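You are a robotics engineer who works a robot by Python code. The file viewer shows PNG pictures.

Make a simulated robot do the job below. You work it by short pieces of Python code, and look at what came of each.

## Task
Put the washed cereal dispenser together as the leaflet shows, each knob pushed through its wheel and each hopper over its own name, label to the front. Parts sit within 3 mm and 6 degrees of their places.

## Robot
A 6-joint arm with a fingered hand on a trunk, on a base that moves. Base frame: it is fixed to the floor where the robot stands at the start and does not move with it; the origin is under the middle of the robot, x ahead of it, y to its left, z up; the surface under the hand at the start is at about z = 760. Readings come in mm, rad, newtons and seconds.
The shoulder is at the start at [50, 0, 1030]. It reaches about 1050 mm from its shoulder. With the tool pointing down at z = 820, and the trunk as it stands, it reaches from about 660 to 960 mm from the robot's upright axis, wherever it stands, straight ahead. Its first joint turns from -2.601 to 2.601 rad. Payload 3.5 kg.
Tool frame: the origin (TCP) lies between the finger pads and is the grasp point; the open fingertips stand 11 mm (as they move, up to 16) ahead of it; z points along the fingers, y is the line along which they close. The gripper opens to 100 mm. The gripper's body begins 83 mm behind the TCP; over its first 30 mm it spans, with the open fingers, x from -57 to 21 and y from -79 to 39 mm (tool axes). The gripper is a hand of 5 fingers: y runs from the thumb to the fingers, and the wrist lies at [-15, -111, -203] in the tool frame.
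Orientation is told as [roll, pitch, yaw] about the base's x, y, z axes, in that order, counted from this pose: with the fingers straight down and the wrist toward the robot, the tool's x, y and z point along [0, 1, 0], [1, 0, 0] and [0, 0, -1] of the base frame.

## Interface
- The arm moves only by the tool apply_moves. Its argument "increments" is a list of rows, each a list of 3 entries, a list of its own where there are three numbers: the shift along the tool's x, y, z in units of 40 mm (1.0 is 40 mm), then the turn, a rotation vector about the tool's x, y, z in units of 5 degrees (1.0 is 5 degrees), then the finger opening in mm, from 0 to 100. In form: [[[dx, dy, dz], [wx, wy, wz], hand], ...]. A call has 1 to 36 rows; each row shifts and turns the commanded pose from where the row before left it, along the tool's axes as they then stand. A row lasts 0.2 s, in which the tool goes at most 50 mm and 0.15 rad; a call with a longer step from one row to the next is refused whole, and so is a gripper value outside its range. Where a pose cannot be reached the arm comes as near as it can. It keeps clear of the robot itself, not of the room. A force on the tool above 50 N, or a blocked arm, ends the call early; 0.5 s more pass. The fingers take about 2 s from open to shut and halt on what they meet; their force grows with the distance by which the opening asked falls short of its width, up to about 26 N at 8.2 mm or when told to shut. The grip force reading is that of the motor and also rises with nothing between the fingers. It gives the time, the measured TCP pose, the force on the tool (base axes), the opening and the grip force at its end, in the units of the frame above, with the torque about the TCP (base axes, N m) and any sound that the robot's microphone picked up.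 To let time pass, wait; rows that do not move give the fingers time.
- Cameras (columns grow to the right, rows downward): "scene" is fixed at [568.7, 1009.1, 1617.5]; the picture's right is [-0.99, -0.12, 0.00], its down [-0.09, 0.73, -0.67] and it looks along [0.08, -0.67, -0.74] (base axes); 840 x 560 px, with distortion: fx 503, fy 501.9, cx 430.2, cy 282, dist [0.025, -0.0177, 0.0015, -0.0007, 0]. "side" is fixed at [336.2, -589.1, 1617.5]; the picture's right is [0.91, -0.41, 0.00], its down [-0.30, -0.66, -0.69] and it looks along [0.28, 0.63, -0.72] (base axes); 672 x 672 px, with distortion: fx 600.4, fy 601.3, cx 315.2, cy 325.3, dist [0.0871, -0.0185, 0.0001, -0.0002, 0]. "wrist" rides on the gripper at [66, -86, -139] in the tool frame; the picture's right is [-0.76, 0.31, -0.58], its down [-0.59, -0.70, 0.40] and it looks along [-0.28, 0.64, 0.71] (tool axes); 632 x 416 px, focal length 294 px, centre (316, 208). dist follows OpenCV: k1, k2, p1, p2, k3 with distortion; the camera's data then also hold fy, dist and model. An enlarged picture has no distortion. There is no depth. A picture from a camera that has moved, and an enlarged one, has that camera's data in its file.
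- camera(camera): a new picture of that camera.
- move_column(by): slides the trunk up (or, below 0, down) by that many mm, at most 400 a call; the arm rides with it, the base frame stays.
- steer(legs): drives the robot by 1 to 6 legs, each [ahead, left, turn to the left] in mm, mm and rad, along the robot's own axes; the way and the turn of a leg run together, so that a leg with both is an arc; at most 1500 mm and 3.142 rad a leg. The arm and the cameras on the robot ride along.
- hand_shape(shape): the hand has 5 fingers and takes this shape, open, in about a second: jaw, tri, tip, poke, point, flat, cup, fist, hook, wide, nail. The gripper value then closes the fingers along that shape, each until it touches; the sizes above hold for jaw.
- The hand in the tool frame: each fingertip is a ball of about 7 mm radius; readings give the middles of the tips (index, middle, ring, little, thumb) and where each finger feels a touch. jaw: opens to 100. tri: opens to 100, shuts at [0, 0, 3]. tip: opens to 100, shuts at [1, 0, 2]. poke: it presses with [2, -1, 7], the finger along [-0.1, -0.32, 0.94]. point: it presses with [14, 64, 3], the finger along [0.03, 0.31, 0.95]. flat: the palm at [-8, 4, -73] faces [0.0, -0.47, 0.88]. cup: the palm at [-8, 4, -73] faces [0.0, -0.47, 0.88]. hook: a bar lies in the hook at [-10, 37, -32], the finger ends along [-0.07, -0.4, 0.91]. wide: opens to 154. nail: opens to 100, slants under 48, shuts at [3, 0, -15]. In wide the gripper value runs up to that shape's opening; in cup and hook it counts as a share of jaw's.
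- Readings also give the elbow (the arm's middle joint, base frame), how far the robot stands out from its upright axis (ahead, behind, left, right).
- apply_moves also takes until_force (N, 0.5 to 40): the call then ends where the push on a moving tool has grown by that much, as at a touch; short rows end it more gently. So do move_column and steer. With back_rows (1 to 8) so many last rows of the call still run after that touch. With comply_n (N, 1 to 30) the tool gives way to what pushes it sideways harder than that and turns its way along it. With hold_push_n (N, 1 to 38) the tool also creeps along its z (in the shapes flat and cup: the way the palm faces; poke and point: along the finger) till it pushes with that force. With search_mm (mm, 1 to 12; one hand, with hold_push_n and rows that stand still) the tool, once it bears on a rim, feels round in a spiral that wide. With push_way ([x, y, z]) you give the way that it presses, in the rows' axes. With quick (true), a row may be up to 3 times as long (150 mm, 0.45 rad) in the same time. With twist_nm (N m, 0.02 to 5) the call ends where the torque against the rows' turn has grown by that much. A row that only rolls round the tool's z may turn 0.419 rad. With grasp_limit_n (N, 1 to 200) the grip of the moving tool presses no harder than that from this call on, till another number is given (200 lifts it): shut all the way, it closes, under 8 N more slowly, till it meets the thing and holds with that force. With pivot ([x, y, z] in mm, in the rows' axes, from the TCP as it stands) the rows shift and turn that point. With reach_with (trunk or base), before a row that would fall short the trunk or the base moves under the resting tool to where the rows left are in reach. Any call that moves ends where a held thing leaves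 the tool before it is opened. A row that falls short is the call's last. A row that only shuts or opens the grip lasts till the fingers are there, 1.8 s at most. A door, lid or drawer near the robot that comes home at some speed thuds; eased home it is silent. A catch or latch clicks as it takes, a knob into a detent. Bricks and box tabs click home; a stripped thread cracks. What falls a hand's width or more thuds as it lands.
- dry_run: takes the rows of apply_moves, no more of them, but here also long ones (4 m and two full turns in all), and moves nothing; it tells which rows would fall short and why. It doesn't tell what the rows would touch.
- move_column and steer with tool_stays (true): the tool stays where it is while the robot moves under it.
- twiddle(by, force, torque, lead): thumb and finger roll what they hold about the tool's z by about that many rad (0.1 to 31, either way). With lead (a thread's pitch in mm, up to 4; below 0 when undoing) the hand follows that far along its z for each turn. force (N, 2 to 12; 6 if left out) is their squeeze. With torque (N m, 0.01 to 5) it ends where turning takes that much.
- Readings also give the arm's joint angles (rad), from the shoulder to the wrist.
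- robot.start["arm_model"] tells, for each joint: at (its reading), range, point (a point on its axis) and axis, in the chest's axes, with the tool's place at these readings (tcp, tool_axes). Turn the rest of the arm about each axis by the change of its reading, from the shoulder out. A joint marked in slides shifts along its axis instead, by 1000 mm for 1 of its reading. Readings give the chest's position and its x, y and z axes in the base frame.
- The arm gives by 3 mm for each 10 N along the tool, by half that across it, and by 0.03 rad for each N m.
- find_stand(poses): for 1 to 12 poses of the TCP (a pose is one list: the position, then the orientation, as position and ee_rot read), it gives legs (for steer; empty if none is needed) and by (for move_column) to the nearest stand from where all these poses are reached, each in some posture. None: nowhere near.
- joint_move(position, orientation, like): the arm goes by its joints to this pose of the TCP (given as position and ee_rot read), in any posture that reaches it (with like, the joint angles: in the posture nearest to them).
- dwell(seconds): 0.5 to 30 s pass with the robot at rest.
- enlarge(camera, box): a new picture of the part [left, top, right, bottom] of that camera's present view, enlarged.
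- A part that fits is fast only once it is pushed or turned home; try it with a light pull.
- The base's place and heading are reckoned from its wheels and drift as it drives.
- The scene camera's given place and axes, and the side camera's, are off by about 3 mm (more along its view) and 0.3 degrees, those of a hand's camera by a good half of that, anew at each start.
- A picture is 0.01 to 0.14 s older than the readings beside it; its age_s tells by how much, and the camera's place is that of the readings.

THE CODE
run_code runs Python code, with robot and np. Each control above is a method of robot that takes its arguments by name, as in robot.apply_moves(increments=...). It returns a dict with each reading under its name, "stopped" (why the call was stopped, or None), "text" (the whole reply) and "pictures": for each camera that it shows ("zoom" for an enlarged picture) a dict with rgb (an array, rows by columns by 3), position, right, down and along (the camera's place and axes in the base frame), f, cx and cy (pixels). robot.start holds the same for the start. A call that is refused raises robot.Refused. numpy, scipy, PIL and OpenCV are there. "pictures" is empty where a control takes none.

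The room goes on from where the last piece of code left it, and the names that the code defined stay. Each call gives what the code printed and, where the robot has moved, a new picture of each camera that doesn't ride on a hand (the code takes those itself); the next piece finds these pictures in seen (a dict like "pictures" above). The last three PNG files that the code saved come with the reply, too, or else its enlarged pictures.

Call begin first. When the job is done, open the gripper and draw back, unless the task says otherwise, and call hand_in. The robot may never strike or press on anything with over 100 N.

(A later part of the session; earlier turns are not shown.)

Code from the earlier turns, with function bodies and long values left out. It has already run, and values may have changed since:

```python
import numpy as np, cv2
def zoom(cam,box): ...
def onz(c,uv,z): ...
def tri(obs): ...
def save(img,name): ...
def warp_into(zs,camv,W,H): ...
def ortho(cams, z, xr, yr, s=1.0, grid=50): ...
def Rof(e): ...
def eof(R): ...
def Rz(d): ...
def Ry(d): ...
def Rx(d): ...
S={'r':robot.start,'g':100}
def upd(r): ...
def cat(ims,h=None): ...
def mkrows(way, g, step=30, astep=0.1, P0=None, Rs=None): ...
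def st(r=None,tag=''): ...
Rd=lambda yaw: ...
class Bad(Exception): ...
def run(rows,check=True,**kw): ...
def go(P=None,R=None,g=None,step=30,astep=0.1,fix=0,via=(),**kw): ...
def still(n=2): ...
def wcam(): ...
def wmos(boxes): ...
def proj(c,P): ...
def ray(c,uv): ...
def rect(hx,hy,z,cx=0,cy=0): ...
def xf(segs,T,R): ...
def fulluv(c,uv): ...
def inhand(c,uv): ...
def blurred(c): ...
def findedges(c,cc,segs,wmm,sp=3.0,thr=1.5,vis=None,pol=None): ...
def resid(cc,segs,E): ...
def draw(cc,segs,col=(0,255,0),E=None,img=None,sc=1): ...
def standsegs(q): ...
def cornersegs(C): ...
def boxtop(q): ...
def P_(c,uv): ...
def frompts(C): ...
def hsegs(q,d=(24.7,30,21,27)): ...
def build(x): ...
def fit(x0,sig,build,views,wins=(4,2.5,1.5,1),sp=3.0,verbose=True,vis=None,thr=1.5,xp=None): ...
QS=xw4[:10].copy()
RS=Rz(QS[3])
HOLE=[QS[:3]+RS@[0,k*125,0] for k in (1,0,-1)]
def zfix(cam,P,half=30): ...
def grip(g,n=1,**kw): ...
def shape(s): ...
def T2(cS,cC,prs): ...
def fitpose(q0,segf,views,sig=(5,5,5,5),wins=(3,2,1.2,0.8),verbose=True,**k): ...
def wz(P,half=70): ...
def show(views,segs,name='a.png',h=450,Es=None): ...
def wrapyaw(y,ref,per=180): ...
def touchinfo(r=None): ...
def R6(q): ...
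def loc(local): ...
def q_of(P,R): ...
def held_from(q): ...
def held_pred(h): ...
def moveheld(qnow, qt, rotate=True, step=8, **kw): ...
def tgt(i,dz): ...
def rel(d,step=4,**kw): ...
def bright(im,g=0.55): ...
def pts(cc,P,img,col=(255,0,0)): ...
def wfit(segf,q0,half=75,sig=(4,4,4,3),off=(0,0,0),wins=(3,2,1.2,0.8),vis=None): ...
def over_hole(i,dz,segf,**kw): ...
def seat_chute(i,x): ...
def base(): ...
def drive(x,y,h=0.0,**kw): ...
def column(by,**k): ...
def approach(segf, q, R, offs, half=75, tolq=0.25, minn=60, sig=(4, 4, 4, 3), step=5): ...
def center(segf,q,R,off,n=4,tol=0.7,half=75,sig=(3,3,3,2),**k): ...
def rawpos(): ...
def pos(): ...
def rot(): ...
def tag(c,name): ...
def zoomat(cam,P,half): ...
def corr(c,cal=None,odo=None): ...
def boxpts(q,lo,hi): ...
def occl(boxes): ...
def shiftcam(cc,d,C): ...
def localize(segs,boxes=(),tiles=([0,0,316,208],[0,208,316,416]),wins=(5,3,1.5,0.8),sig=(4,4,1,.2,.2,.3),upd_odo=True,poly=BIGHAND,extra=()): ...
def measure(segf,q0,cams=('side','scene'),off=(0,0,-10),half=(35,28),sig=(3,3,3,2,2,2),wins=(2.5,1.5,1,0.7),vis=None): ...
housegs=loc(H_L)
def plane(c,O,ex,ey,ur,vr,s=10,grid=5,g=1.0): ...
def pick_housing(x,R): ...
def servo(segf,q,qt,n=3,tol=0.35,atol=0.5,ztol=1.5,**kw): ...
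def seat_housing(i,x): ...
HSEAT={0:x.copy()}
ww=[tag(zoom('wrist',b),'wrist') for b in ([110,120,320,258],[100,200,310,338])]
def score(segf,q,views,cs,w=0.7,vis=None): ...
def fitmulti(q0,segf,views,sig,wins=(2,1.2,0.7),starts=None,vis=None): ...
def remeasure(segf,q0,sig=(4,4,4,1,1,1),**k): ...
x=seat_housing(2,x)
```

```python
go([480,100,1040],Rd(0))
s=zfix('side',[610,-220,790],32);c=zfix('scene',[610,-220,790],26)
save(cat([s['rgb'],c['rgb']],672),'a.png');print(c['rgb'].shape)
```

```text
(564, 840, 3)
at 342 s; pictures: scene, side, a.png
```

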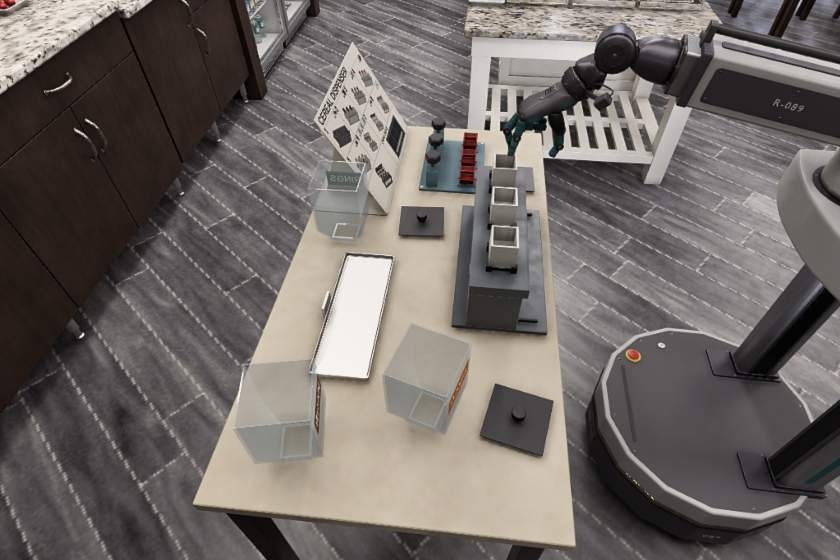

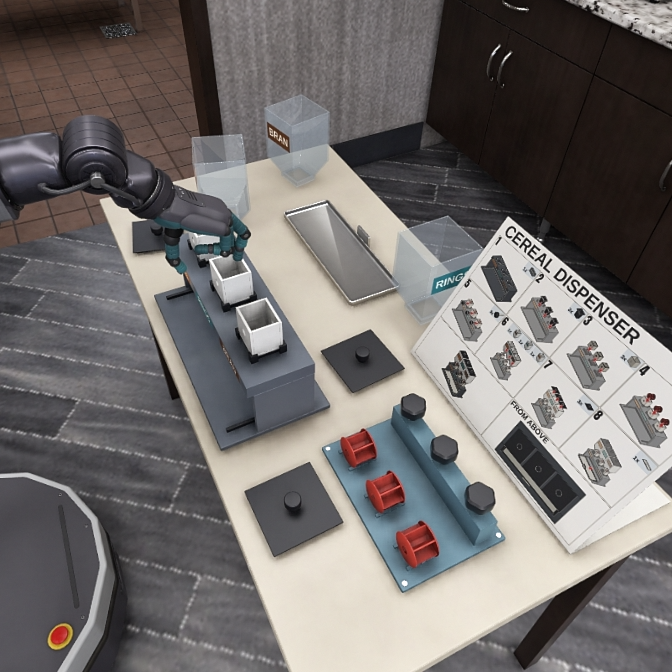

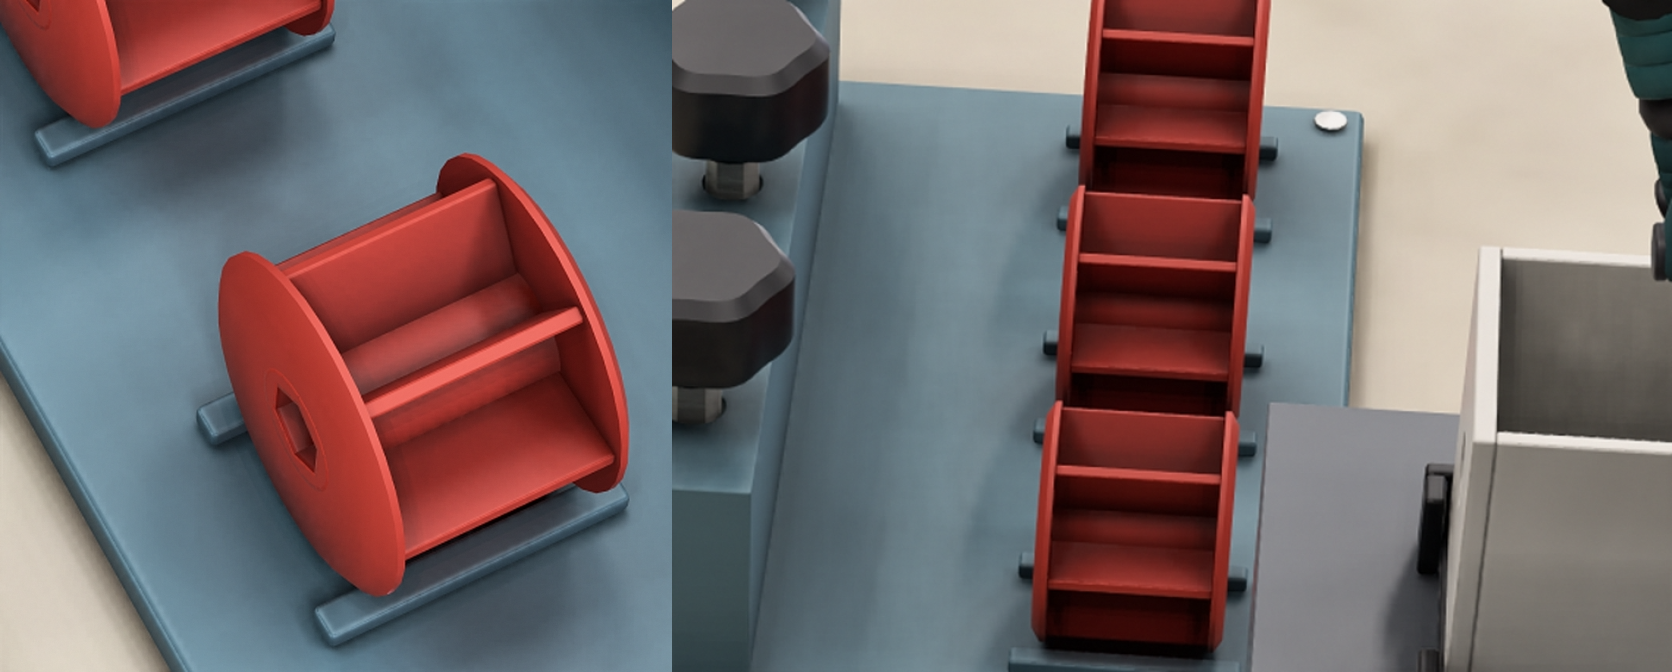

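```python
def wheel_local(Rw=25,hw=21,td=2,tv=2.5,Rv=24.5,hexr=6):
    s=[];a=np.radians(np.arange(0,361,10))
    for xx in (-hw,-hw+td,hw-td,hw):
        p=np.stack([np.full_like(a,xx),Rw*np.cos(a),Rw*np.sin(a)],1);s+=[(p[i],p[i+1]) for i in range(len(a)-1)]
    for k in range(6):
        for sg in (-1,1):
            M=Rx(60*k);s.append((M@[-hw+td+1,Rv,sg*tv/2],M@[hw-td-1,Rv,sg*tv/2]))
    for k in range(6):
        s.append((Rx(60*k)@[-hw,hexr,0],Rx(60*k+60)@[-hw,hexr,0]))
    return np.array(s,float)
WD=[25,21,2,2.5,24.5,6];WQ={'q':None}
def wheelsegs(q):
    WQ['q']=np.array(q[:6]);return xf(wheel_local(*q[6:]) if len(q)>6 else WL,q[:3],R6(q))
WL=wheel_local(*WD)
def wheelvis(k,P,cc):
    q=WQ['q'];R=R6(q);a=(P-q[:3])@R;c=(cc['position']-q[:3])@R;d=c-a;dn=d/np.linalg.norm(d,axis=1)[:,None]
    n=a[:,1:]/np.linalg.norm(a[:,1:],axis=1)[:,None];fac=(n*dn[:,1:]).sum(1)
    if k>=156: return np.full(len(P),dn[0,0]<-0.2)
    if k<36 and c[0]<-WD[1]-5: return np.ones(len(P),bool) if dn[0,0]<-0.15 else fac>0.05
    if 108<=k<144 and c[0]>WD[1]+5: return np.ones(len(P),bool) if dn[0,0]>0.15 else fac>0.05
    return fac>0.1
def compvis(*fs):
    def v(k,P,cc):
        ok=np.ones(len(P),bool)
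        for f in fs: ok&=f(k,P,cc)
        return ok
    return v
def vissegs(segs,vis,cc):
    return np.array([sg for k,sg in enumerate(segs) if vis(k,np.array([(sg[0]+sg[1])/2]),cc)[0]])
kk=564/672
print(tri([(corr(s),(575,309)),(corr(c),((1079-672)*kk,196*kk))]),tri([(corr(s),(490,181)),(corr(c),((1077-672)*kk,259*kk))]))
print(onz(corr(s),(295,430),790))
q=np.r_[611,-222,790,1.5,0,0]
save(cat([draw(corr(v),vissegs(wheelsegs(q),wheelvis,corr(v))) for v in (s,c)],500),'a.png')
```

```text
(array([ 635.6 , -238.43,  812.48]), [0.6, 0.6]) (array([ 634.42, -215.49,  811.58]), [0.2, 0.2])
[ 597.39 -228.86  790.  ]
at 342 s; pictures: a.png
```

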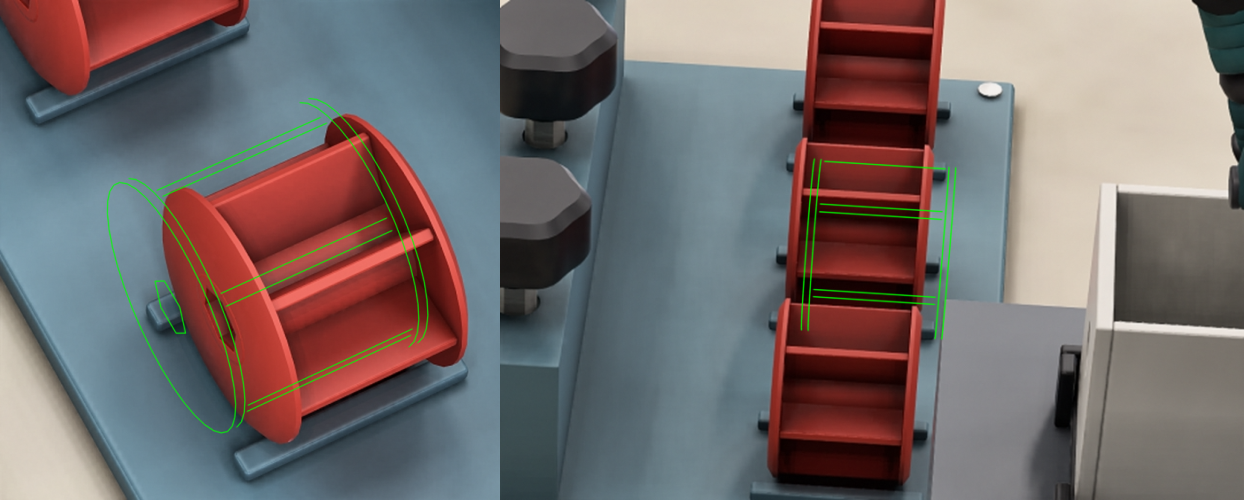

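```python
q=np.r_[617,-227.5,791,1.5,0,0,25,20.2,2,2.2,24,6]
x,Es=fitpose(q,wheelsegs,[s,c],sig=[2,2,2,1,2,.3,1,1,.3,.3,1,1],wins=(1.5,1,0.7,0.5),vis=wheelvis,sp=2);print(x)
WD=list(x[6:]);WL=wheel_local(*WD);QW=x[:6].copy()
im=cat([draw(corr(v),vissegs(wheelsegs(QW),wheelvis,corr(v))) for v in (s,c)],600)
xw_,_=fitmulti(QW,wheelsegs,[ww[1]],[4,4,4,1,1,1],vis=wheelvis);print(xw_)
R=R6(xw_)
save(cat([im[:,:1300],plane(ww[1],xw_[:3]+R@[-WD[1],0,0],-R[:,1],R[:,2],(-12,12),(-12,12),25,2,0.7)],600),'a.png')
```

```text
n,med [(239, 0.1), (217, 0.26)]
[ 617.43 -228.94  791.92    1.35   -2.36   -0.06   23.88   20.18    2.08    2.09   24.07    6.02]
[ 619.06 -224.42  789.83    1.57   -2.51   -0.01]
at 342 s; pictures: a.png
```

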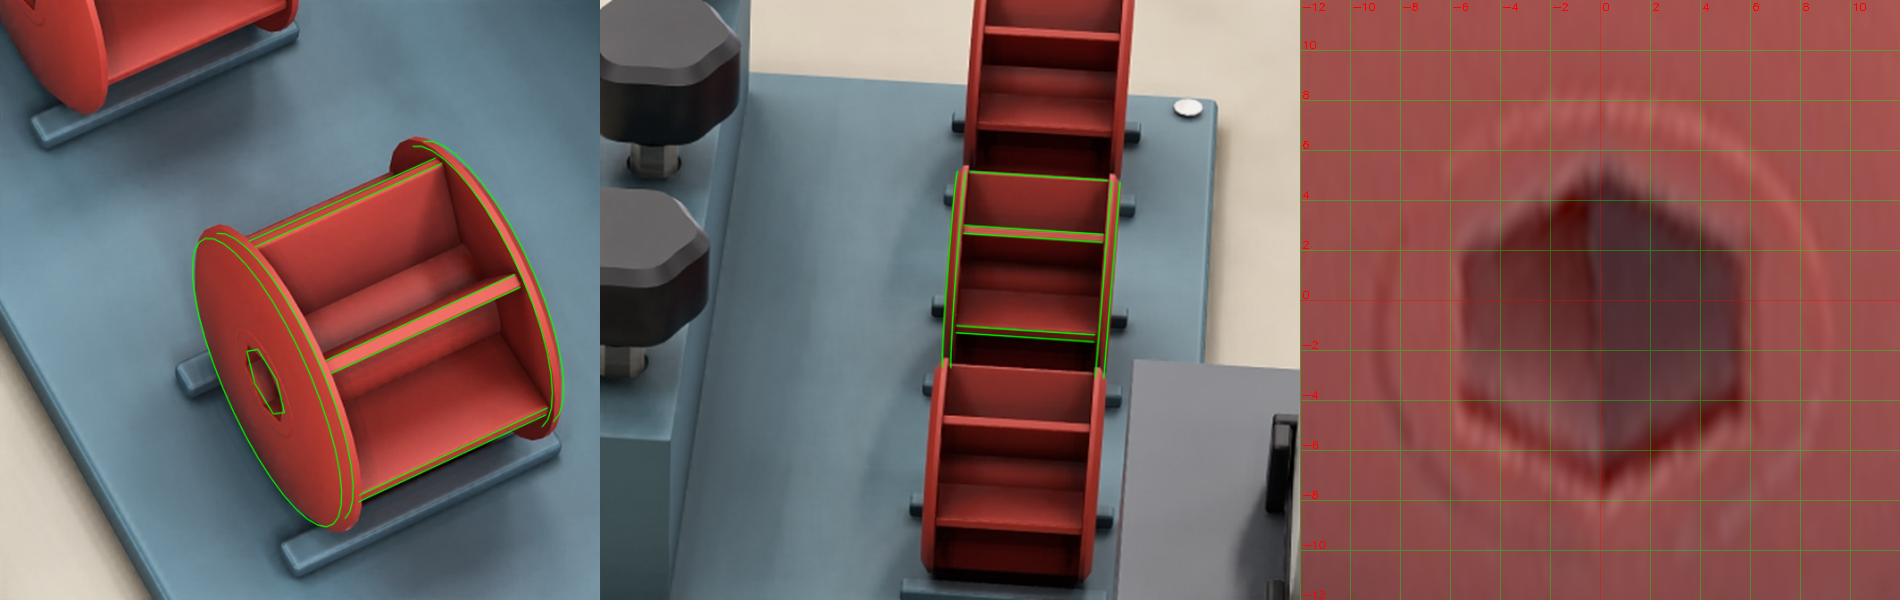

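```python
def wheel_local(Rw=25,hw=21,td=2,tv=2.5,Rv=24.5,hexr=6):
    s=[];a=np.radians(np.arange(0,361,10))
    for xx in (-hw,-hw+td,hw-td,hw):
        p=np.stack([np.full_like(a,xx),Rw*np.cos(a),Rw*np.sin(a)],1);s+=[(p[i],p[i+1]) for i in range(len(a)-1)]
    for k in range(6):
        for sg in (-1,1):
            M=Rx(60*k);s.append((M@[-hw+td+1,Rv,sg*tv/2],M@[hw-td-1,Rv,sg*tv/2]))
    for k in range(6):
        s.append((Rx(60*k+30)@[-hw,hexr,0],Rx(60*k+90)@[-hw,hexr,0]))
    return np.array(s,float)
q=np.r_[617.4,-228.3,790.8,1.4,0,0,25.5,20,2,2.1,24.8,6.5]
x,Es=fitpose(q,wheelsegs,[s,c],sig=[2,2,2,1,2,.3,1,1,.3,.3,1,1],wins=(1.2,1,0.7,0.5),vis=wheelvis,sp=2);print(x)
im=cat([draw(corr(v),vissegs(wheelsegs(x),wheelvis,corr(v))) for v in (s,c)],600)
q=x.copy();q[:3]+=[1.6,4,-2]
x2,Es=fitpose(q,wheelsegs,[ww[1]],sig=[2,2,2,1,2,.3,.3,.3,.3,.3,1,1],wins=(1.5,1,0.7,0.5),vis=wheelvis,sp=2);print(x2)
save(cat([im[:,:1300],draw(corr(ww[1]),vissegs(wheelsegs(x2),wheelvis,corr(ww[1])),sc=2)[:400,250:750]],600),'a.png')
```

```text
n,med [(229, 0.09), (194, 0.19)]
[ 617.47 -228.45  791.51    1.82   -1.93   -0.     25.42   19.54    2.02    2.1    24.98    6.64]
n,med [(187, 0.1)]
[ 619.42 -224.45  789.05    1.77   -2.28    0.01   25.41   19.49    1.94    2.2    23.85    6.44]
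at 342 s; pictures: none, as the robot has not moved
```

View /workdir/runs/start0/a.png

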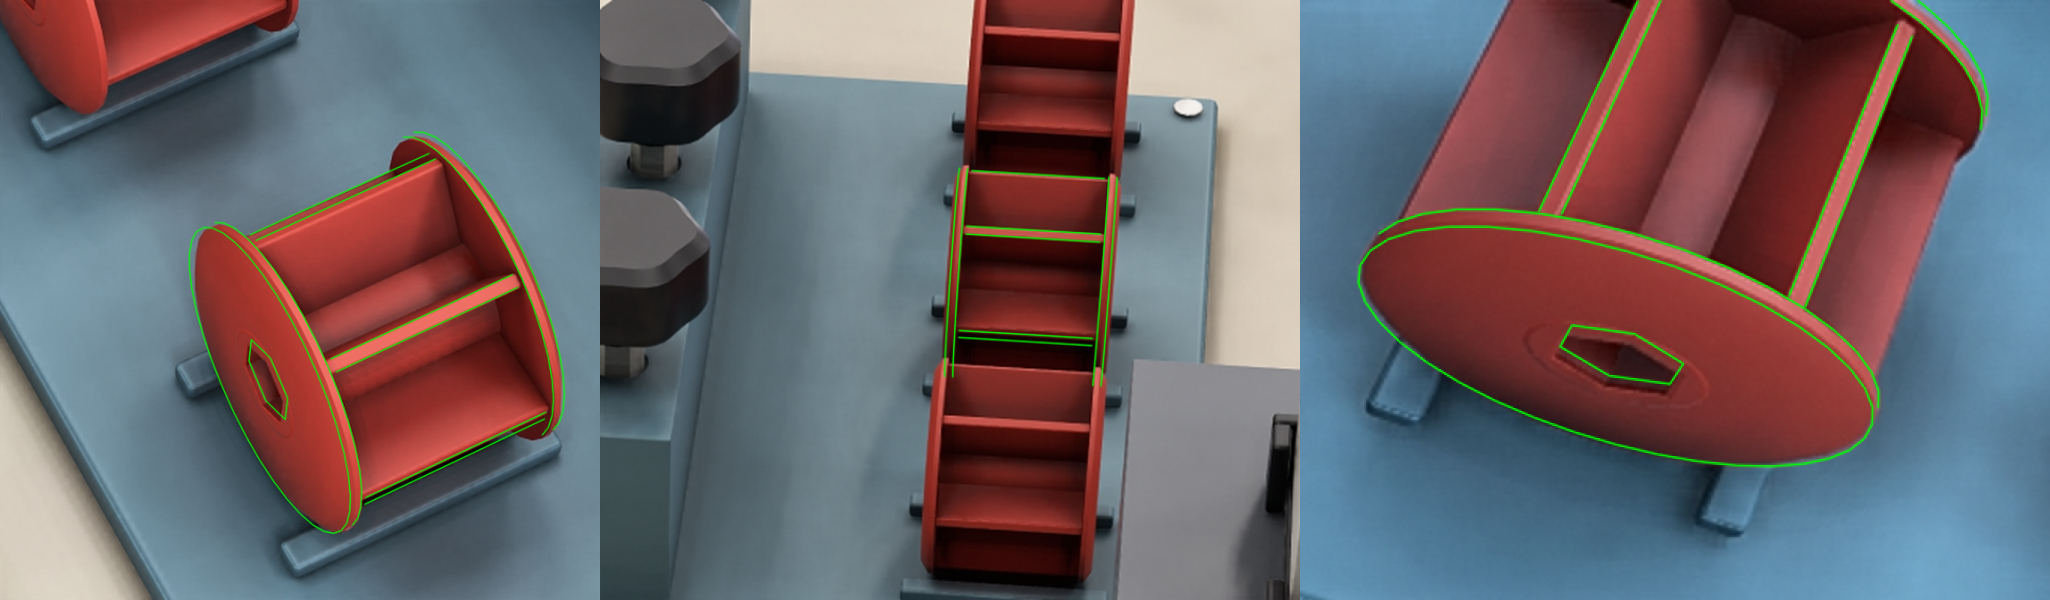

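```python
for dims in ([25,20,2,2.2,23.8,6.5],[24.7,20,2,2.2,23.8,6.5],[25,20,2,2.2,24.3,6.5]):
    WD=dims;WL=wheel_local(*WD)
    st_=[(0,0,0),(0,0,-1.2),(0,1,0),(0,-1,0),(0,1,-1),(1,0,0)]
    a,_=fitmulti(np.r_[617.4,-228,790.5,1.5,0,0],wheelsegs,[s,c],[2,2,2,1,2,.3],wins=(1.2,.8,.5),vis=wheelvis,starts=st_);print(a,S['sc'])
    b_,_=fitmulti(np.r_[619.4,-224.4,789,1.5,0,0],wheelsegs,[ww[1]],[2,2,2,1,2,.3],wins=(1.2,.8,.5),vis=wheelvis,starts=st_);print(b_,S['sc'])
WD=[25,20,2,2.2,23.8,6.5];WL=wheel_local(*WD)
a,_=fitmulti(np.r_[617.4,-228,790.5,1.5,0,0],wheelsegs,[s,c],[2,2,2,1,2,.3],wins=(1.2,.8,.5),vis=wheelvis,starts=st_)
b_,_=fitmulti(np.r_[619.4,-224.4,789,1.5,0,0],wheelsegs,[ww[1]],[2,2,2,1,2,.3],wins=(1.2,.8,.5),vis=wheelvis,starts=st_)
zoomat('side',[0,0,0],30)
save(cat([draw(corr(s),vissegs(wheelsegs(a),wheelvis,corr(s)))[120:620,170:670],draw(corr(ww[1]),vissegs(wheelsegs(b_),wheelvis,corr(ww[1])),sc=2)[:400,250:750]],500),'a.png')
```

```text
[ 616.95 -228.89  791.7     1.64   -1.6    -0.04] [195, 192, 168, 163, 163, 148]
[ 619.93 -224.15  789.24    1.71   -1.43    0.03] [71, 70, 66, 65, 65, 53]
[ 617.05 -228.88  791.69    1.63   -1.6    -0.02] [190, 185, 170, 170, 166, 149]
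[ 619.97 -223.94  789.24    1.56   -0.84    0.03] [67, 65, 65, 64, 62, 50]
[ 618.06 -228.52  791.76    1.72   -1.6     0.04] [179, 168, 155, 155, 149, 148]
[ 619.47 -223.57  789.13    1.45   -0.6     0.02] [59, 59, 56, 55, 55, 51]
at 342 s; pictures: a.png
```

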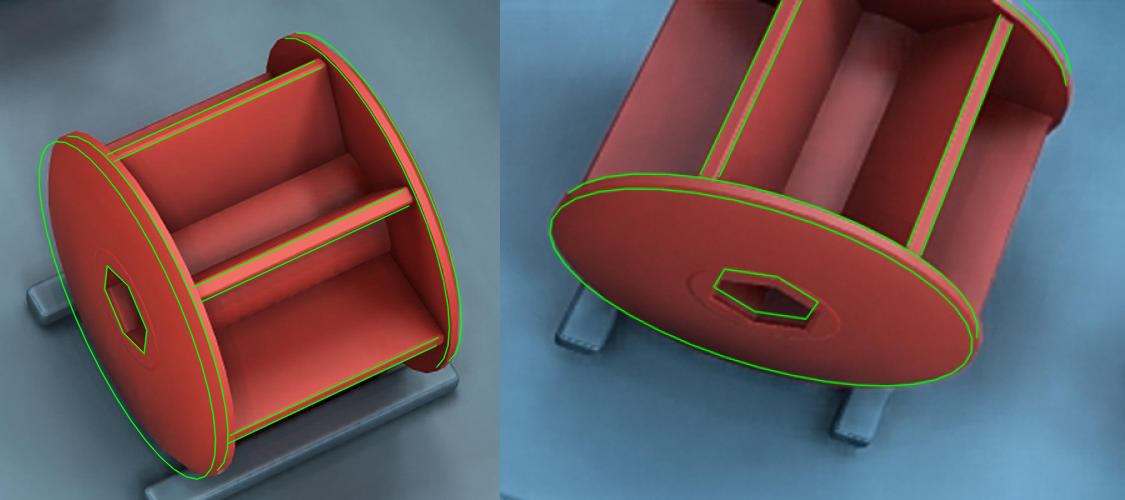

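```python
_wl=wheel_local
def wheel_local(Rw=25,hw=19,td=2,tv=2.5,Rv=24.5,hexr=6,hub=20):
    s=_wl(Rw,hw,td,tv,Rv,hexr);s[156:,:,0]=-hub;return s
q=np.r_[617.6,-228.3,791,1.5,0,0,25,19,2,2.2,23.8,6.5,20]
cs={id(v):corr(v) for v in (s,c,ww[1])}
def build(x):
    return wheelsegs(x[:13]),lambda v: cs[id(v)] if v['cam']!='wrist' else shiftcam(cs[id(v)],np.r_[x[13:16],0,0,0],np.zeros(3))
x,Es=fit(np.r_[q,-2,-4,2],[2,2,2,1,2,.3,1,1,.3,.3,1,1,1,2,2,2],build,[s,c,ww[1]],wins=(1.2,1,0.7,0.5),vis=wheelvis,sp=2);print(x)
segs,cf=build(x);zoomat('side',[0,0,0],30)
save(cat([draw(cf(s),vissegs(segs,wheelvis,cf(s)))[120:620,170:670],draw(cf(ww[1]),vissegs(segs,wheelvis,cf(ww[1])),sc=2)[:400,250:750]],500),'a.png')
```

```text
n,med [(279, 0.07), (209, 0.07), (191, 0.07)]
[ 617.36 -229.1   791.95    1.59   -2.54    0.04   25.37   18.81    1.39    2.18   23.88    6.45   20.51   -1.67   -4.61    2.35]
at 342 s; pictures: a.png
```

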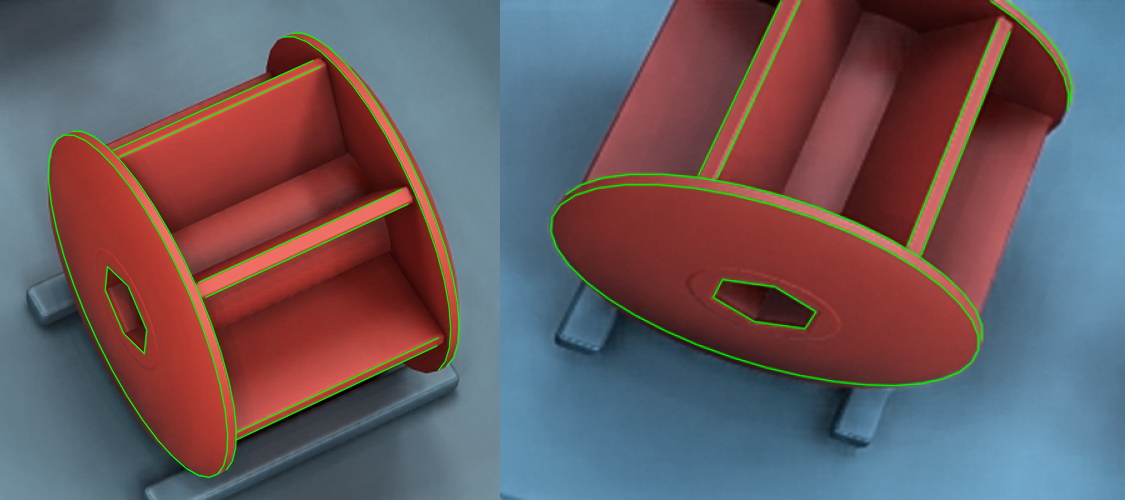

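```python
WD=[25.37,18.8,1.4,2.18,23.88,6.45,20.5];WL=wheel_local(*WD);QW=x[:6].copy()
column(-80,tool_stays=True)
WHEELS=[QW+np.r_[RS@[0,84*k,0],0,0,0] for k in (1,0,-1)]
for i in range(3):
    s=zfix('side',WHEELS[i][:3],32);c=zfix('scene',WHEELS[i][:3],26)
    WHEELS[i],_=fitmulti(WHEELS[i],wheelsegs,[s,c],[3,3,1,1,3,.3],wins=(2,1.2,.8,.5),vis=wheelvis,starts=[(0,0,0),(0,3,0),(0,-3,0),(0,1.5,0),(0,-1.5,0)]);print(WHEELS[i],S['sc'])
def wmulti(segf,q0,half=60,sig=(4,4,4,1,2,.5),vis=None,starts=None,wins=(2,1.2,.7),off=(0,0,0)):
    w=wz(np.array(q0[:3])+off,half);w['poly']=None
    x,Es=fitmulti(q0,segf,[w],sig,vis=vis,starts=starts,wins=wins)
    r=resid(corr(w),segf(x),Es[0]);S['w']=w;S['wq']=(len(r),round(float(np.median(abs(r))),2))
    return x
def showv(views,segf,q,vis,h=450,name='a.png'):
    save(cat([draw(corr(v),vissegs(segf(q),vis,corr(v))) for v in views],h),name)
q=WHEELS[0]
go([q[0],q[1],1020],Rd(q[3]),g=56);go(q[:3]+[0,0,85],step=20,fix=1)
x=wmulti(wheelsegs,q+[1.7,4,-2,0,0,0],vis=wheelvis);print(x,S['wq'],S['sc'])
showv([S['w']],wheelsegs,x,wheelvis)
```

```text
trunk [-603.0, 107.0] None
[ 615.03 -146.56  792.08    1.46    2.01    0.06] [237, 202, 202, 201, 158]
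[ 617.38 -229.18  791.94    1.52   -2.9     0.07] [238, 237, 237, 214, 186]
[ 619.73 -316.47  792.04    1.6    -2.74    0.05] [202, 201, 125, 114, 104]
[ 616.7  -143.99  791.42    1.61    2.59    0.02] (154, 0.07) [139, 114, 108, 100, 96, 84, 70, 59, 45, 38, 37]
at 349 s; pictures: scene, side, a.png
```

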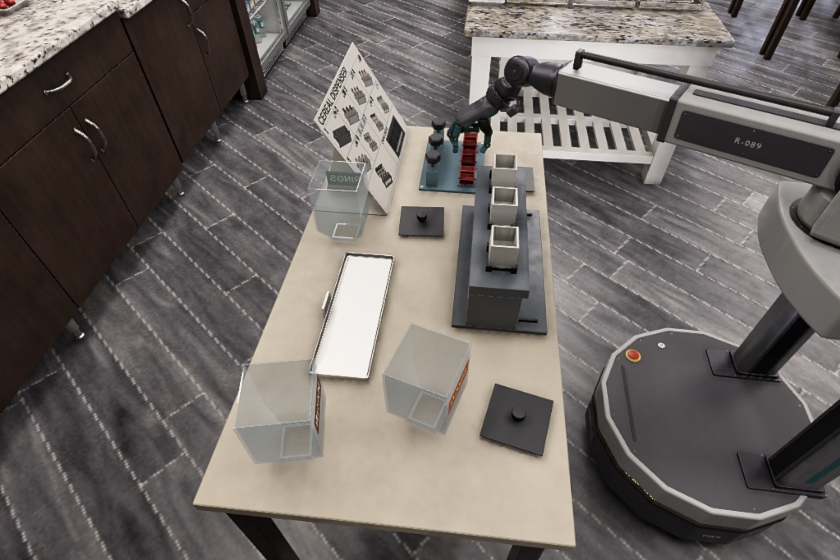

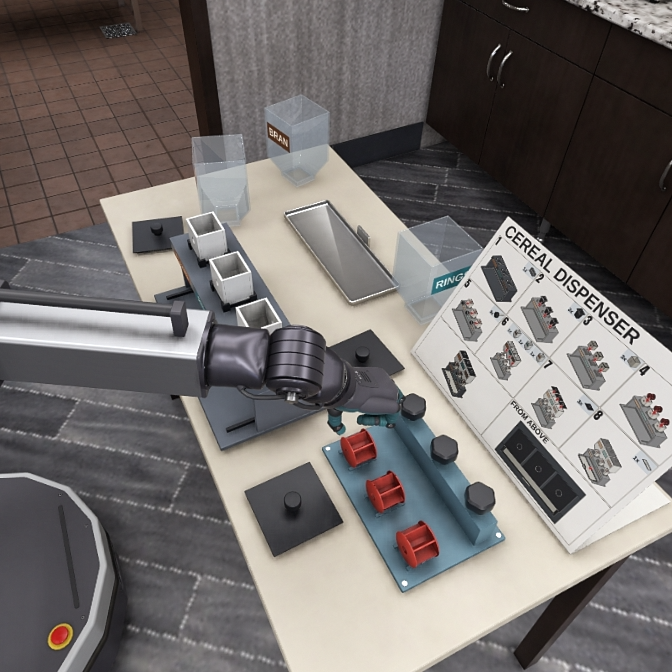

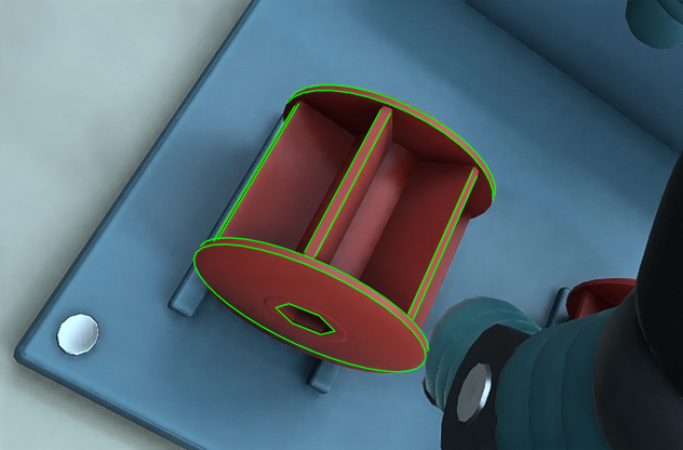

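```python
def center2(fitf,q,offs,n=3,tol=0.8):
    # offs: successive TCP offsets from the part (world); the last is refined
    for j,o in enumerate(list(offs)+[offs[-1]]*n):
        e=q[:3]+np.array(o)-pos()
        if j>=len(offs):
            print(' c',e,S['wq'])
            if np.abs(e).max()<tol or j==len(offs)+n-1: break
            e*=0.7
        hp=q[:3]-pos()-e
        r=rel(e,step=5,until_force=4)
        if r['stopped']: st();raise Bad('touch')
        still(1);q=q.copy();q[:3]=pos()+hp
        q=fitf(q)
    return q
ST5=[(0,0,0),(1.5,0,0),(-1.5,0,0),(0,1.5,0),(0,-1.5,0),(0,0,1.5),(0,0,-1.5)]
wf=lambda q:wmulti(wheelsegs,q,half=65,sig=(3,3,3,1,1,.5),vis=wheelvis,starts=ST5)
def pick_wheel(x):
    x=center2(wf,x,[(0,0,50),(0,0,23.2)])
    grip(45,2);r=grip(25,1,grasp_limit_n=7);still(3);st();print(touchinfo()[-1])
    x=wf(x);print(held_from(x)[0],x[3:],S['wq'])
    h=held_from(x);rel([0,0,20],step=4);still(1)
    x=wf(held_pred(h));h=held_from(x);print(h[0],x[3:],S['wq']);st()
    return h
HELD=pick_wheel(x);x=held_pred(HELD)
showv([S['w'],zfix('side',pos(),35)],wheelsegs,x,wheelvis)
```

```text
c [ 0.64 -1.29  1.79] (146, 0.08)
 c [ 0.16 -0.07 -1.56] (149, 0.06)
 c [ 1.25 -0.23  0.81] (144, 0.07)
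 p [616.3, -146.6, 814.3] e [-0.1  0.2  1.4] F [0.3, -1.2, -0.2] op 36.6 gf 6.9 stop None
touch: [[8.1, 20.2, 3.5], [-8.9, 20.2, 3.9], -, -, [0.1, -21.2, 3.1]]
[-0.1  -0.29 22.29] [1.19 3.38 0.11] (137, 0.08)
[ 0.5  -0.85 23.2 ] [1.07 3.28 0.16] (141, 0.07)
 p [615.2, -148.2, 834.8] e [-0.1  0.2  1.4] F [-0.5, 0.9, 0.0] op 36.6 gf 6.9 stop None
at 360 s; pictures: scene, side, a.png
```

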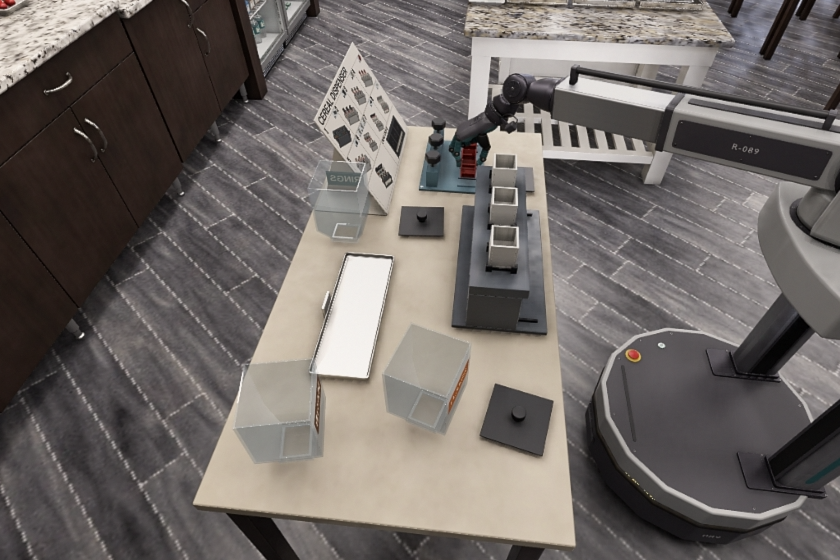

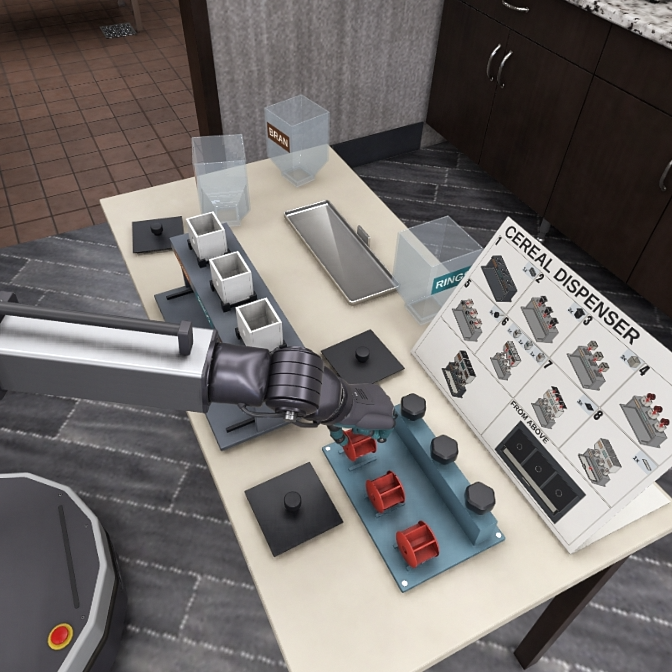

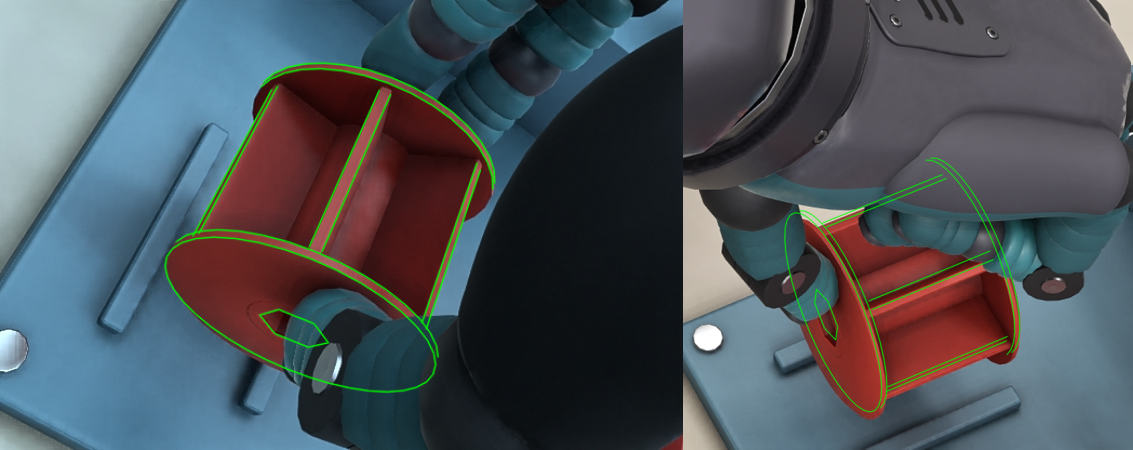

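```python
def htgt(i,dz): return np.r_[HSEAT[i][:3]+[0,0,dz],HSEAT[i][3],0,0]
WK=dict(sig=(2,2,2,.7,.7,.4),wins=(1.5,1,0.6),vis=wheelvis,half=(32,26),off=(0,0,0))
def wheel_over(i):
    rel([0,0,1060-pos()[2]],step=25)
    moveheld(held_pred(HELD),htgt(i,60),step=30);still(1)
    x=measure(wheelsegs,held_pred(HELD),**WK)
    x=remeasure(wheelsegs,held_pred(HELD),sig=(4,4,4,.7,.7,.4),vis=wheelvis);print('over',x-htgt(i,0),S['q'],S['sc'])
    return x
HSEAT[0]=np.r_[HOLE[0]+[-0.44,-0.54,65.9],QS[3]+.06,0,0]
x=wheel_over(0)
x=servo(wheelsegs,x,htgt(0,30),n=4,tol=0.45,atol=0.8,**WK)
showv(S['V'],wheelsegs,x,wheelvis)
```

```text
over [-4.1  -2.61 60.31  0.37  0.35 -0.16] [(128, 0.1), (90, 0.13)] [182, 177, 174, 149, 134, 124, 114, 100, 97, 90, 84]
 err [ 0.66 -0.46 -0.05  0.42  0.4  -0.09] [(102, 0.2), (88, 0.14)] F [0.1, 0.0, -0.6]
 err [ 0.22  0.68  1.11  0.38  0.32 -0.23] [(123, 0.09), (91, 0.13)] F [-0.3, -0.4, 0.1]
 err [-0.45 -0.65  1.04  0.2   0.6  -0.21] [(123, 0.1), (123, 0.12)] F [-0.5, -0.5, -0.9]
 err [ 0.66  0.08  0.    0.57  0.14 -0.08] [(132, 0.09), (121, 0.25)] F [0.1, -0.9, -0.3]
at 371 s; pictures: scene, side, a.png
```

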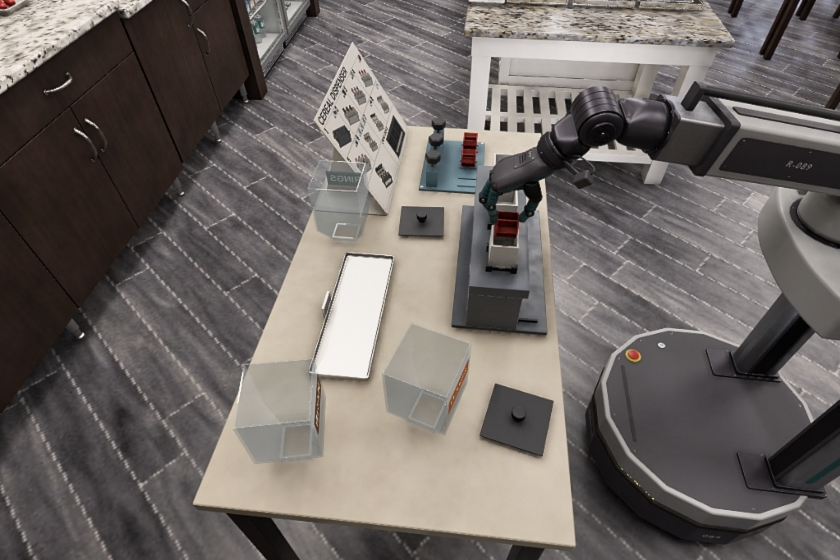

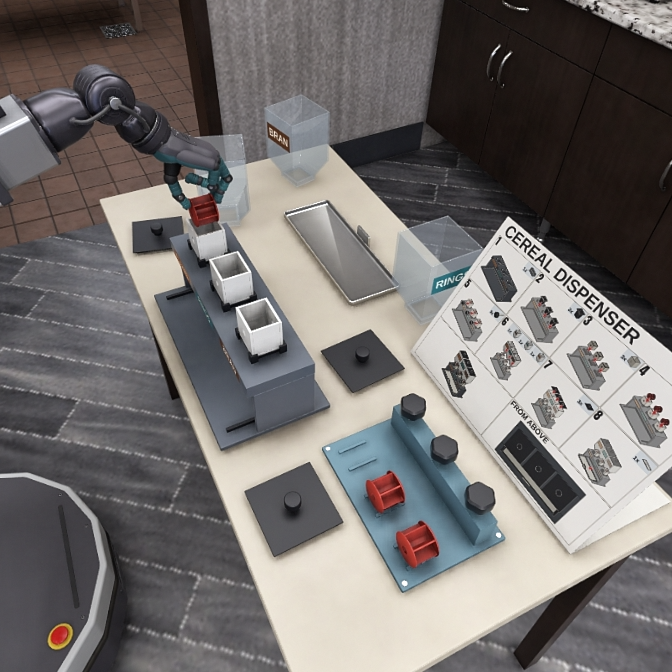

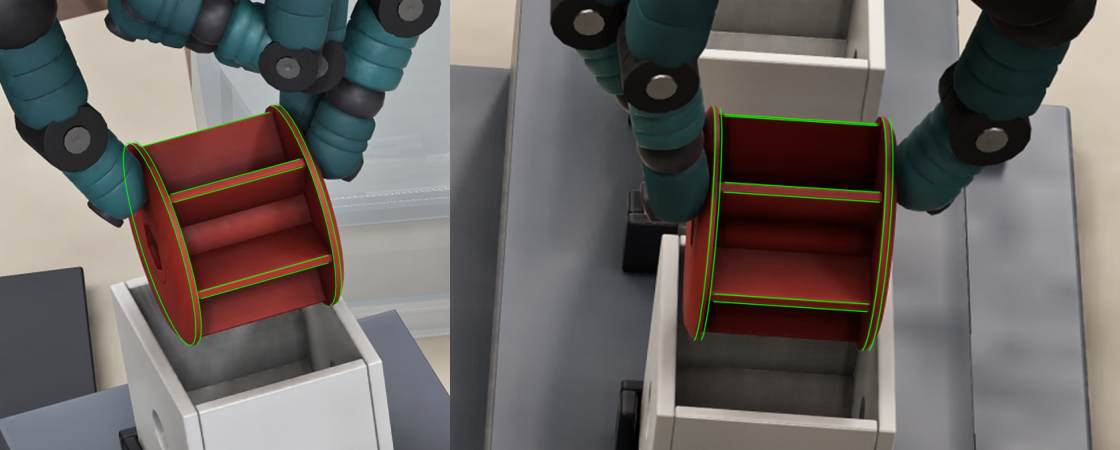

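```python
def hvis(i):
    q=HSEAT[i]
    return compvis(wheelvis,occl([(q,[-26,-30,-58],[-22,30,0]),(q,[22,-30,-58],[26,30,0]),(q,[-26,-30,-58],[26,-26.5,0]),(q,[-26,26.5,-58],[26,30,0])]))
def wheel_down(i,x):
    h=held_from(x);e=x-htgt(i,0)
    rel([-e[0]*.6,-e[1]*.6,-26],step=4,until_force=3);st()
    if not S['r']['stopped']: rel([0,0,-17],step=2,until_force=2.5);st()
    k=dict(WK);k['vis']=hvis(i)
    q=held_pred(h);x=measure(wheelsegs,q,**k);x=remeasure(wheelsegs,q,sig=(2,2,2,.7,1,.4),vis=hvis(i),starts=ST5);e=x-htgt(i,0);print(e,S['q'],S['sc'])
    return x,e
def wheel_seated(i,q0=None,cams=('side','scene')):
    q=htgt(i,-26.5) if q0 is None else q0
    V=[zfix(cn,HSEAT[i][:3]+[0,0,-8],28 if cn=='side' else 24) for cn in cams if cn!='wrist']
    best=[]
    for ro in (-20,-10,0,10,20,30):
        q=q.copy();q[4]=ro
        x,Es=fitmulti(q,wheelsegs,V,(1.2,.7,.7,1,8,.4),wins=(2.5,1.5,1,.6),vis=hvis(i),starts=[(0,0,0),(1,0,0),(-1,0,0)]);best.append((S['sc'][0],x))
    best.sort(key=lambda b:-b[0]);S['V']=V;print([b[0] for b in best]);return best[0][1]
x,e=wheel_down(0,x)
if e[2]<-7:
    for g in (35,37,39,41,44): grip(g,1)
    grip(50,2);print(touchinfo());rel([0,0,20],step=5);rel([0,0,50],step=20)
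    x=wheel_seated(0);print('final',x-htgt(0,0))
showv(S['V'],wheelsegs,x,hvis(0))
```

```text
p [520.8, 281.9, 991.9] e [-3.5  0.   2. ] F [-0.3, 0.2, -0.3] op 35.7 gf 7.2 stop None
 p [521.4, 281.7, 976.1] e [-3.5  0.   2. ] F [0.5, 0.7, 1.5] op 35.9 gf 7.2 stop None
[  1.2   -0.1  -10.98   0.52   0.38  -0.06] [(74, 0.13), (81, 0.09)] [136, 136, 136, 136, 135, 115, 113]
['mean force: [0.09, 0.06, 0.1]', 'wrist_torque: [0.02, 0.02, -0.02]', 'fingertips: [[9.3, 32.1, 3.8], [-7.7, 32.1, 4.2], [-23.5, -17.1, -41.4], [-33.1, -15.8, -48.4], [0.0, -32.7, 3.3]]']
[96, 89, 89, 87, 85, 54]
final [  1.37   0.27 -26.81  -0.04   0.03   0.05]
at 381 s; pictures: scene, side, a.png
```

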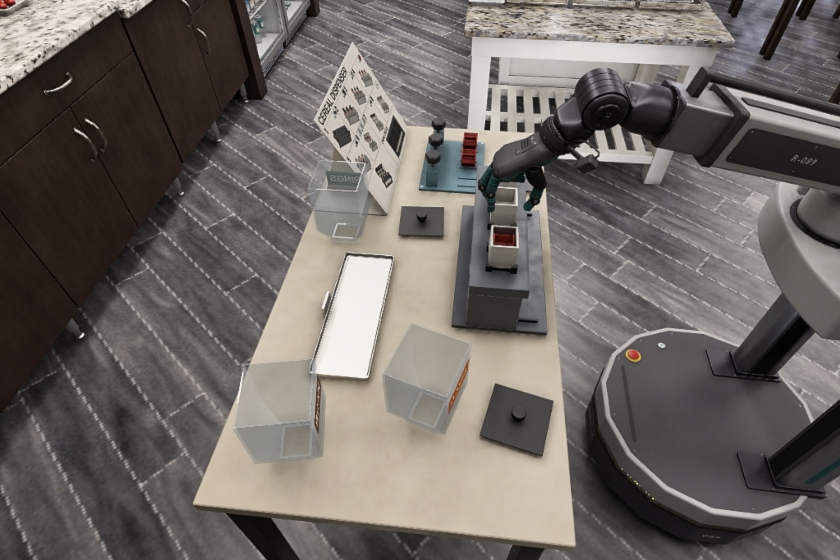

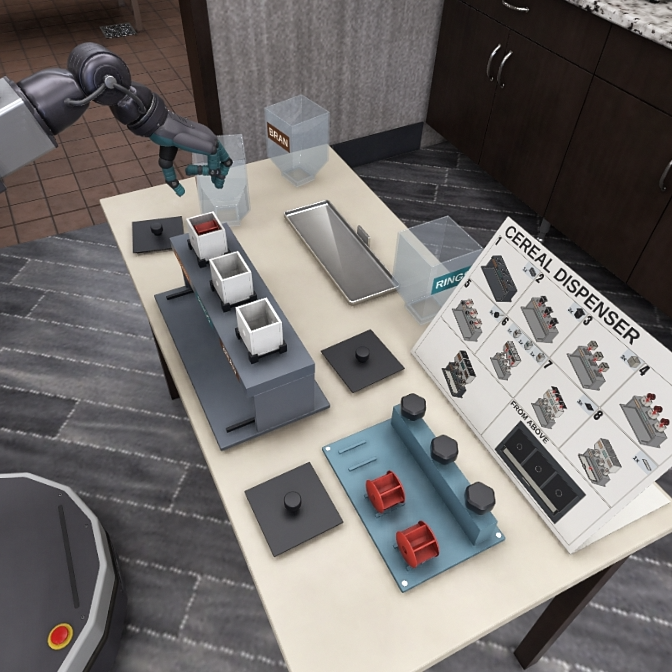

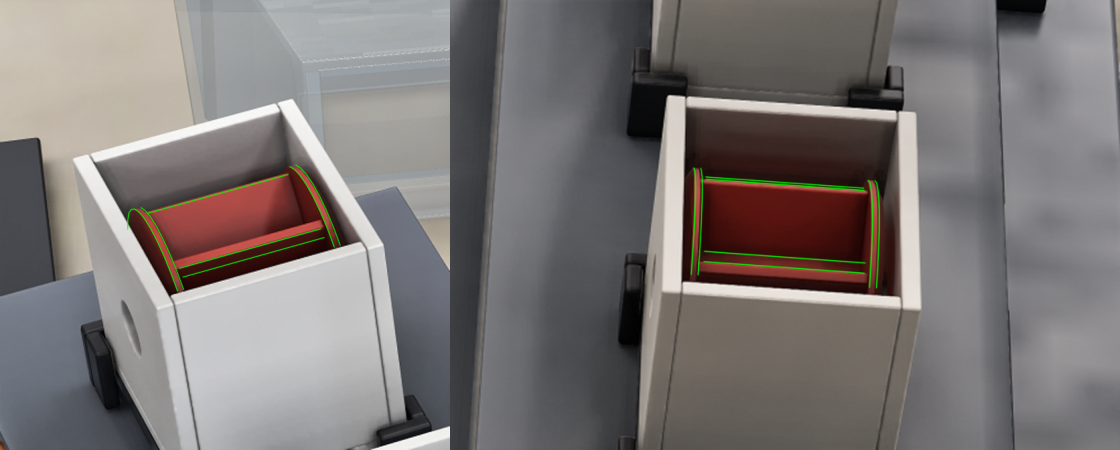

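```python
def wheel_seated(i,cams=('side','scene')):
    q=htgt(i,-26.6)
    V=[zfix(cn,HSEAT[i][:3]+[0,0,-8],28 if cn=='side' else 24) for cn in cams]
    x,Es=fitmulti(q,wheelsegs,V,(1.2,.5,.5,.6,8,.3),wins=(1.5,1,.6),vis=compvis(hvis(i),lambda k,P,cc:np.full(len(P),k<144)),starts=[(0,0,0),(1.2,0,0),(-1.2,0,0)])
    cs={id(v):corr(v) for v in V};vv=compvis(hvis(i),lambda k,P,cc:np.full(len(P),144<=k<156))
    sc=[]
    for ro in np.arange(-30,30,1.0):
        q=x.copy();q[4]=ro;sc.append(score(wheelsegs,q,V,cs,vis=vv))
    x[4]=np.argmax(sc)-30.;print('roll scores',[(int(j-30),round(sc[j])) for j in np.argsort(sc)[::-1][:5]])
    x,_=fitpose(x,wheelsegs,V,sig=(1,.5,.5,.6,2,.3),wins=(.8,.5),vis=hvis(i),verbose=False)
    S['V']=V;return x
WSEAT={0:wheel_seated(0)};print(WSEAT[0]-htgt(0,0));showv(S['V'],wheelsegs,WSEAT[0],hvis(0),h=350,name='b.png')
def fetch_wheel(j):
    q=WHEELS[j]
    go([q[0],q[1],1030],Rd(q[3]),g=56);go(q[:3]+[0,0,85],step=20,fix=1)
    x=wmulti(wheelsegs,q+[1.7,3,-1,0,0,0],vis=wheelvis);print(x,S['wq'],S['sc'])
    if S['sc'][0]<100: raise Bad('fit')
    h=pick_wheel(x);showv([S['w']],wheelsegs,held_pred(h),wheelvis,h=300);return h
HELD=fetch_wheel(1)
```

```text
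roll scores [(-6, 50), (-5, 45), (0, 43), (-1, 37), (-7, 33)]
[  1.56   0.12 -26.88  -0.12  -5.5    0.03]
[ 619.11 -226.51  792.94    1.61   -2.63    0.07] (141, 0.08) [124, 123, 103, 102, 87, 85, 58, 56, 41, 35, 34]
 c [-0.46 -0.12  0.42] (149, 0.08)
 p [619.1, -229.9, 814.3] e [-0.1 -0.1  1.3] F [-0.2, 0.0, -0.5] op 37.6 gf 6.3 stop None
touch: [[7.6, 19.9, 3.5], [-8.9, 20.2, 4.1], -, -, [0.2, -20.6, 3.3]]
[-0.16 -0.61 22.53] [ 1.29 -2.72  0.01] (139, 0.08)
[-0.04 -1.28 23.75] [ 1.52 -2.86 -0.07] (140, 0.09)
 p [619.8, -229.7, 836.0] e [-0.1 -0.1  1.3] F [0.8, -0.1, 0.0] op 37.1 gf 7.6 stop None
at 397 s; pictures: scene, side, b.png, a.png
```

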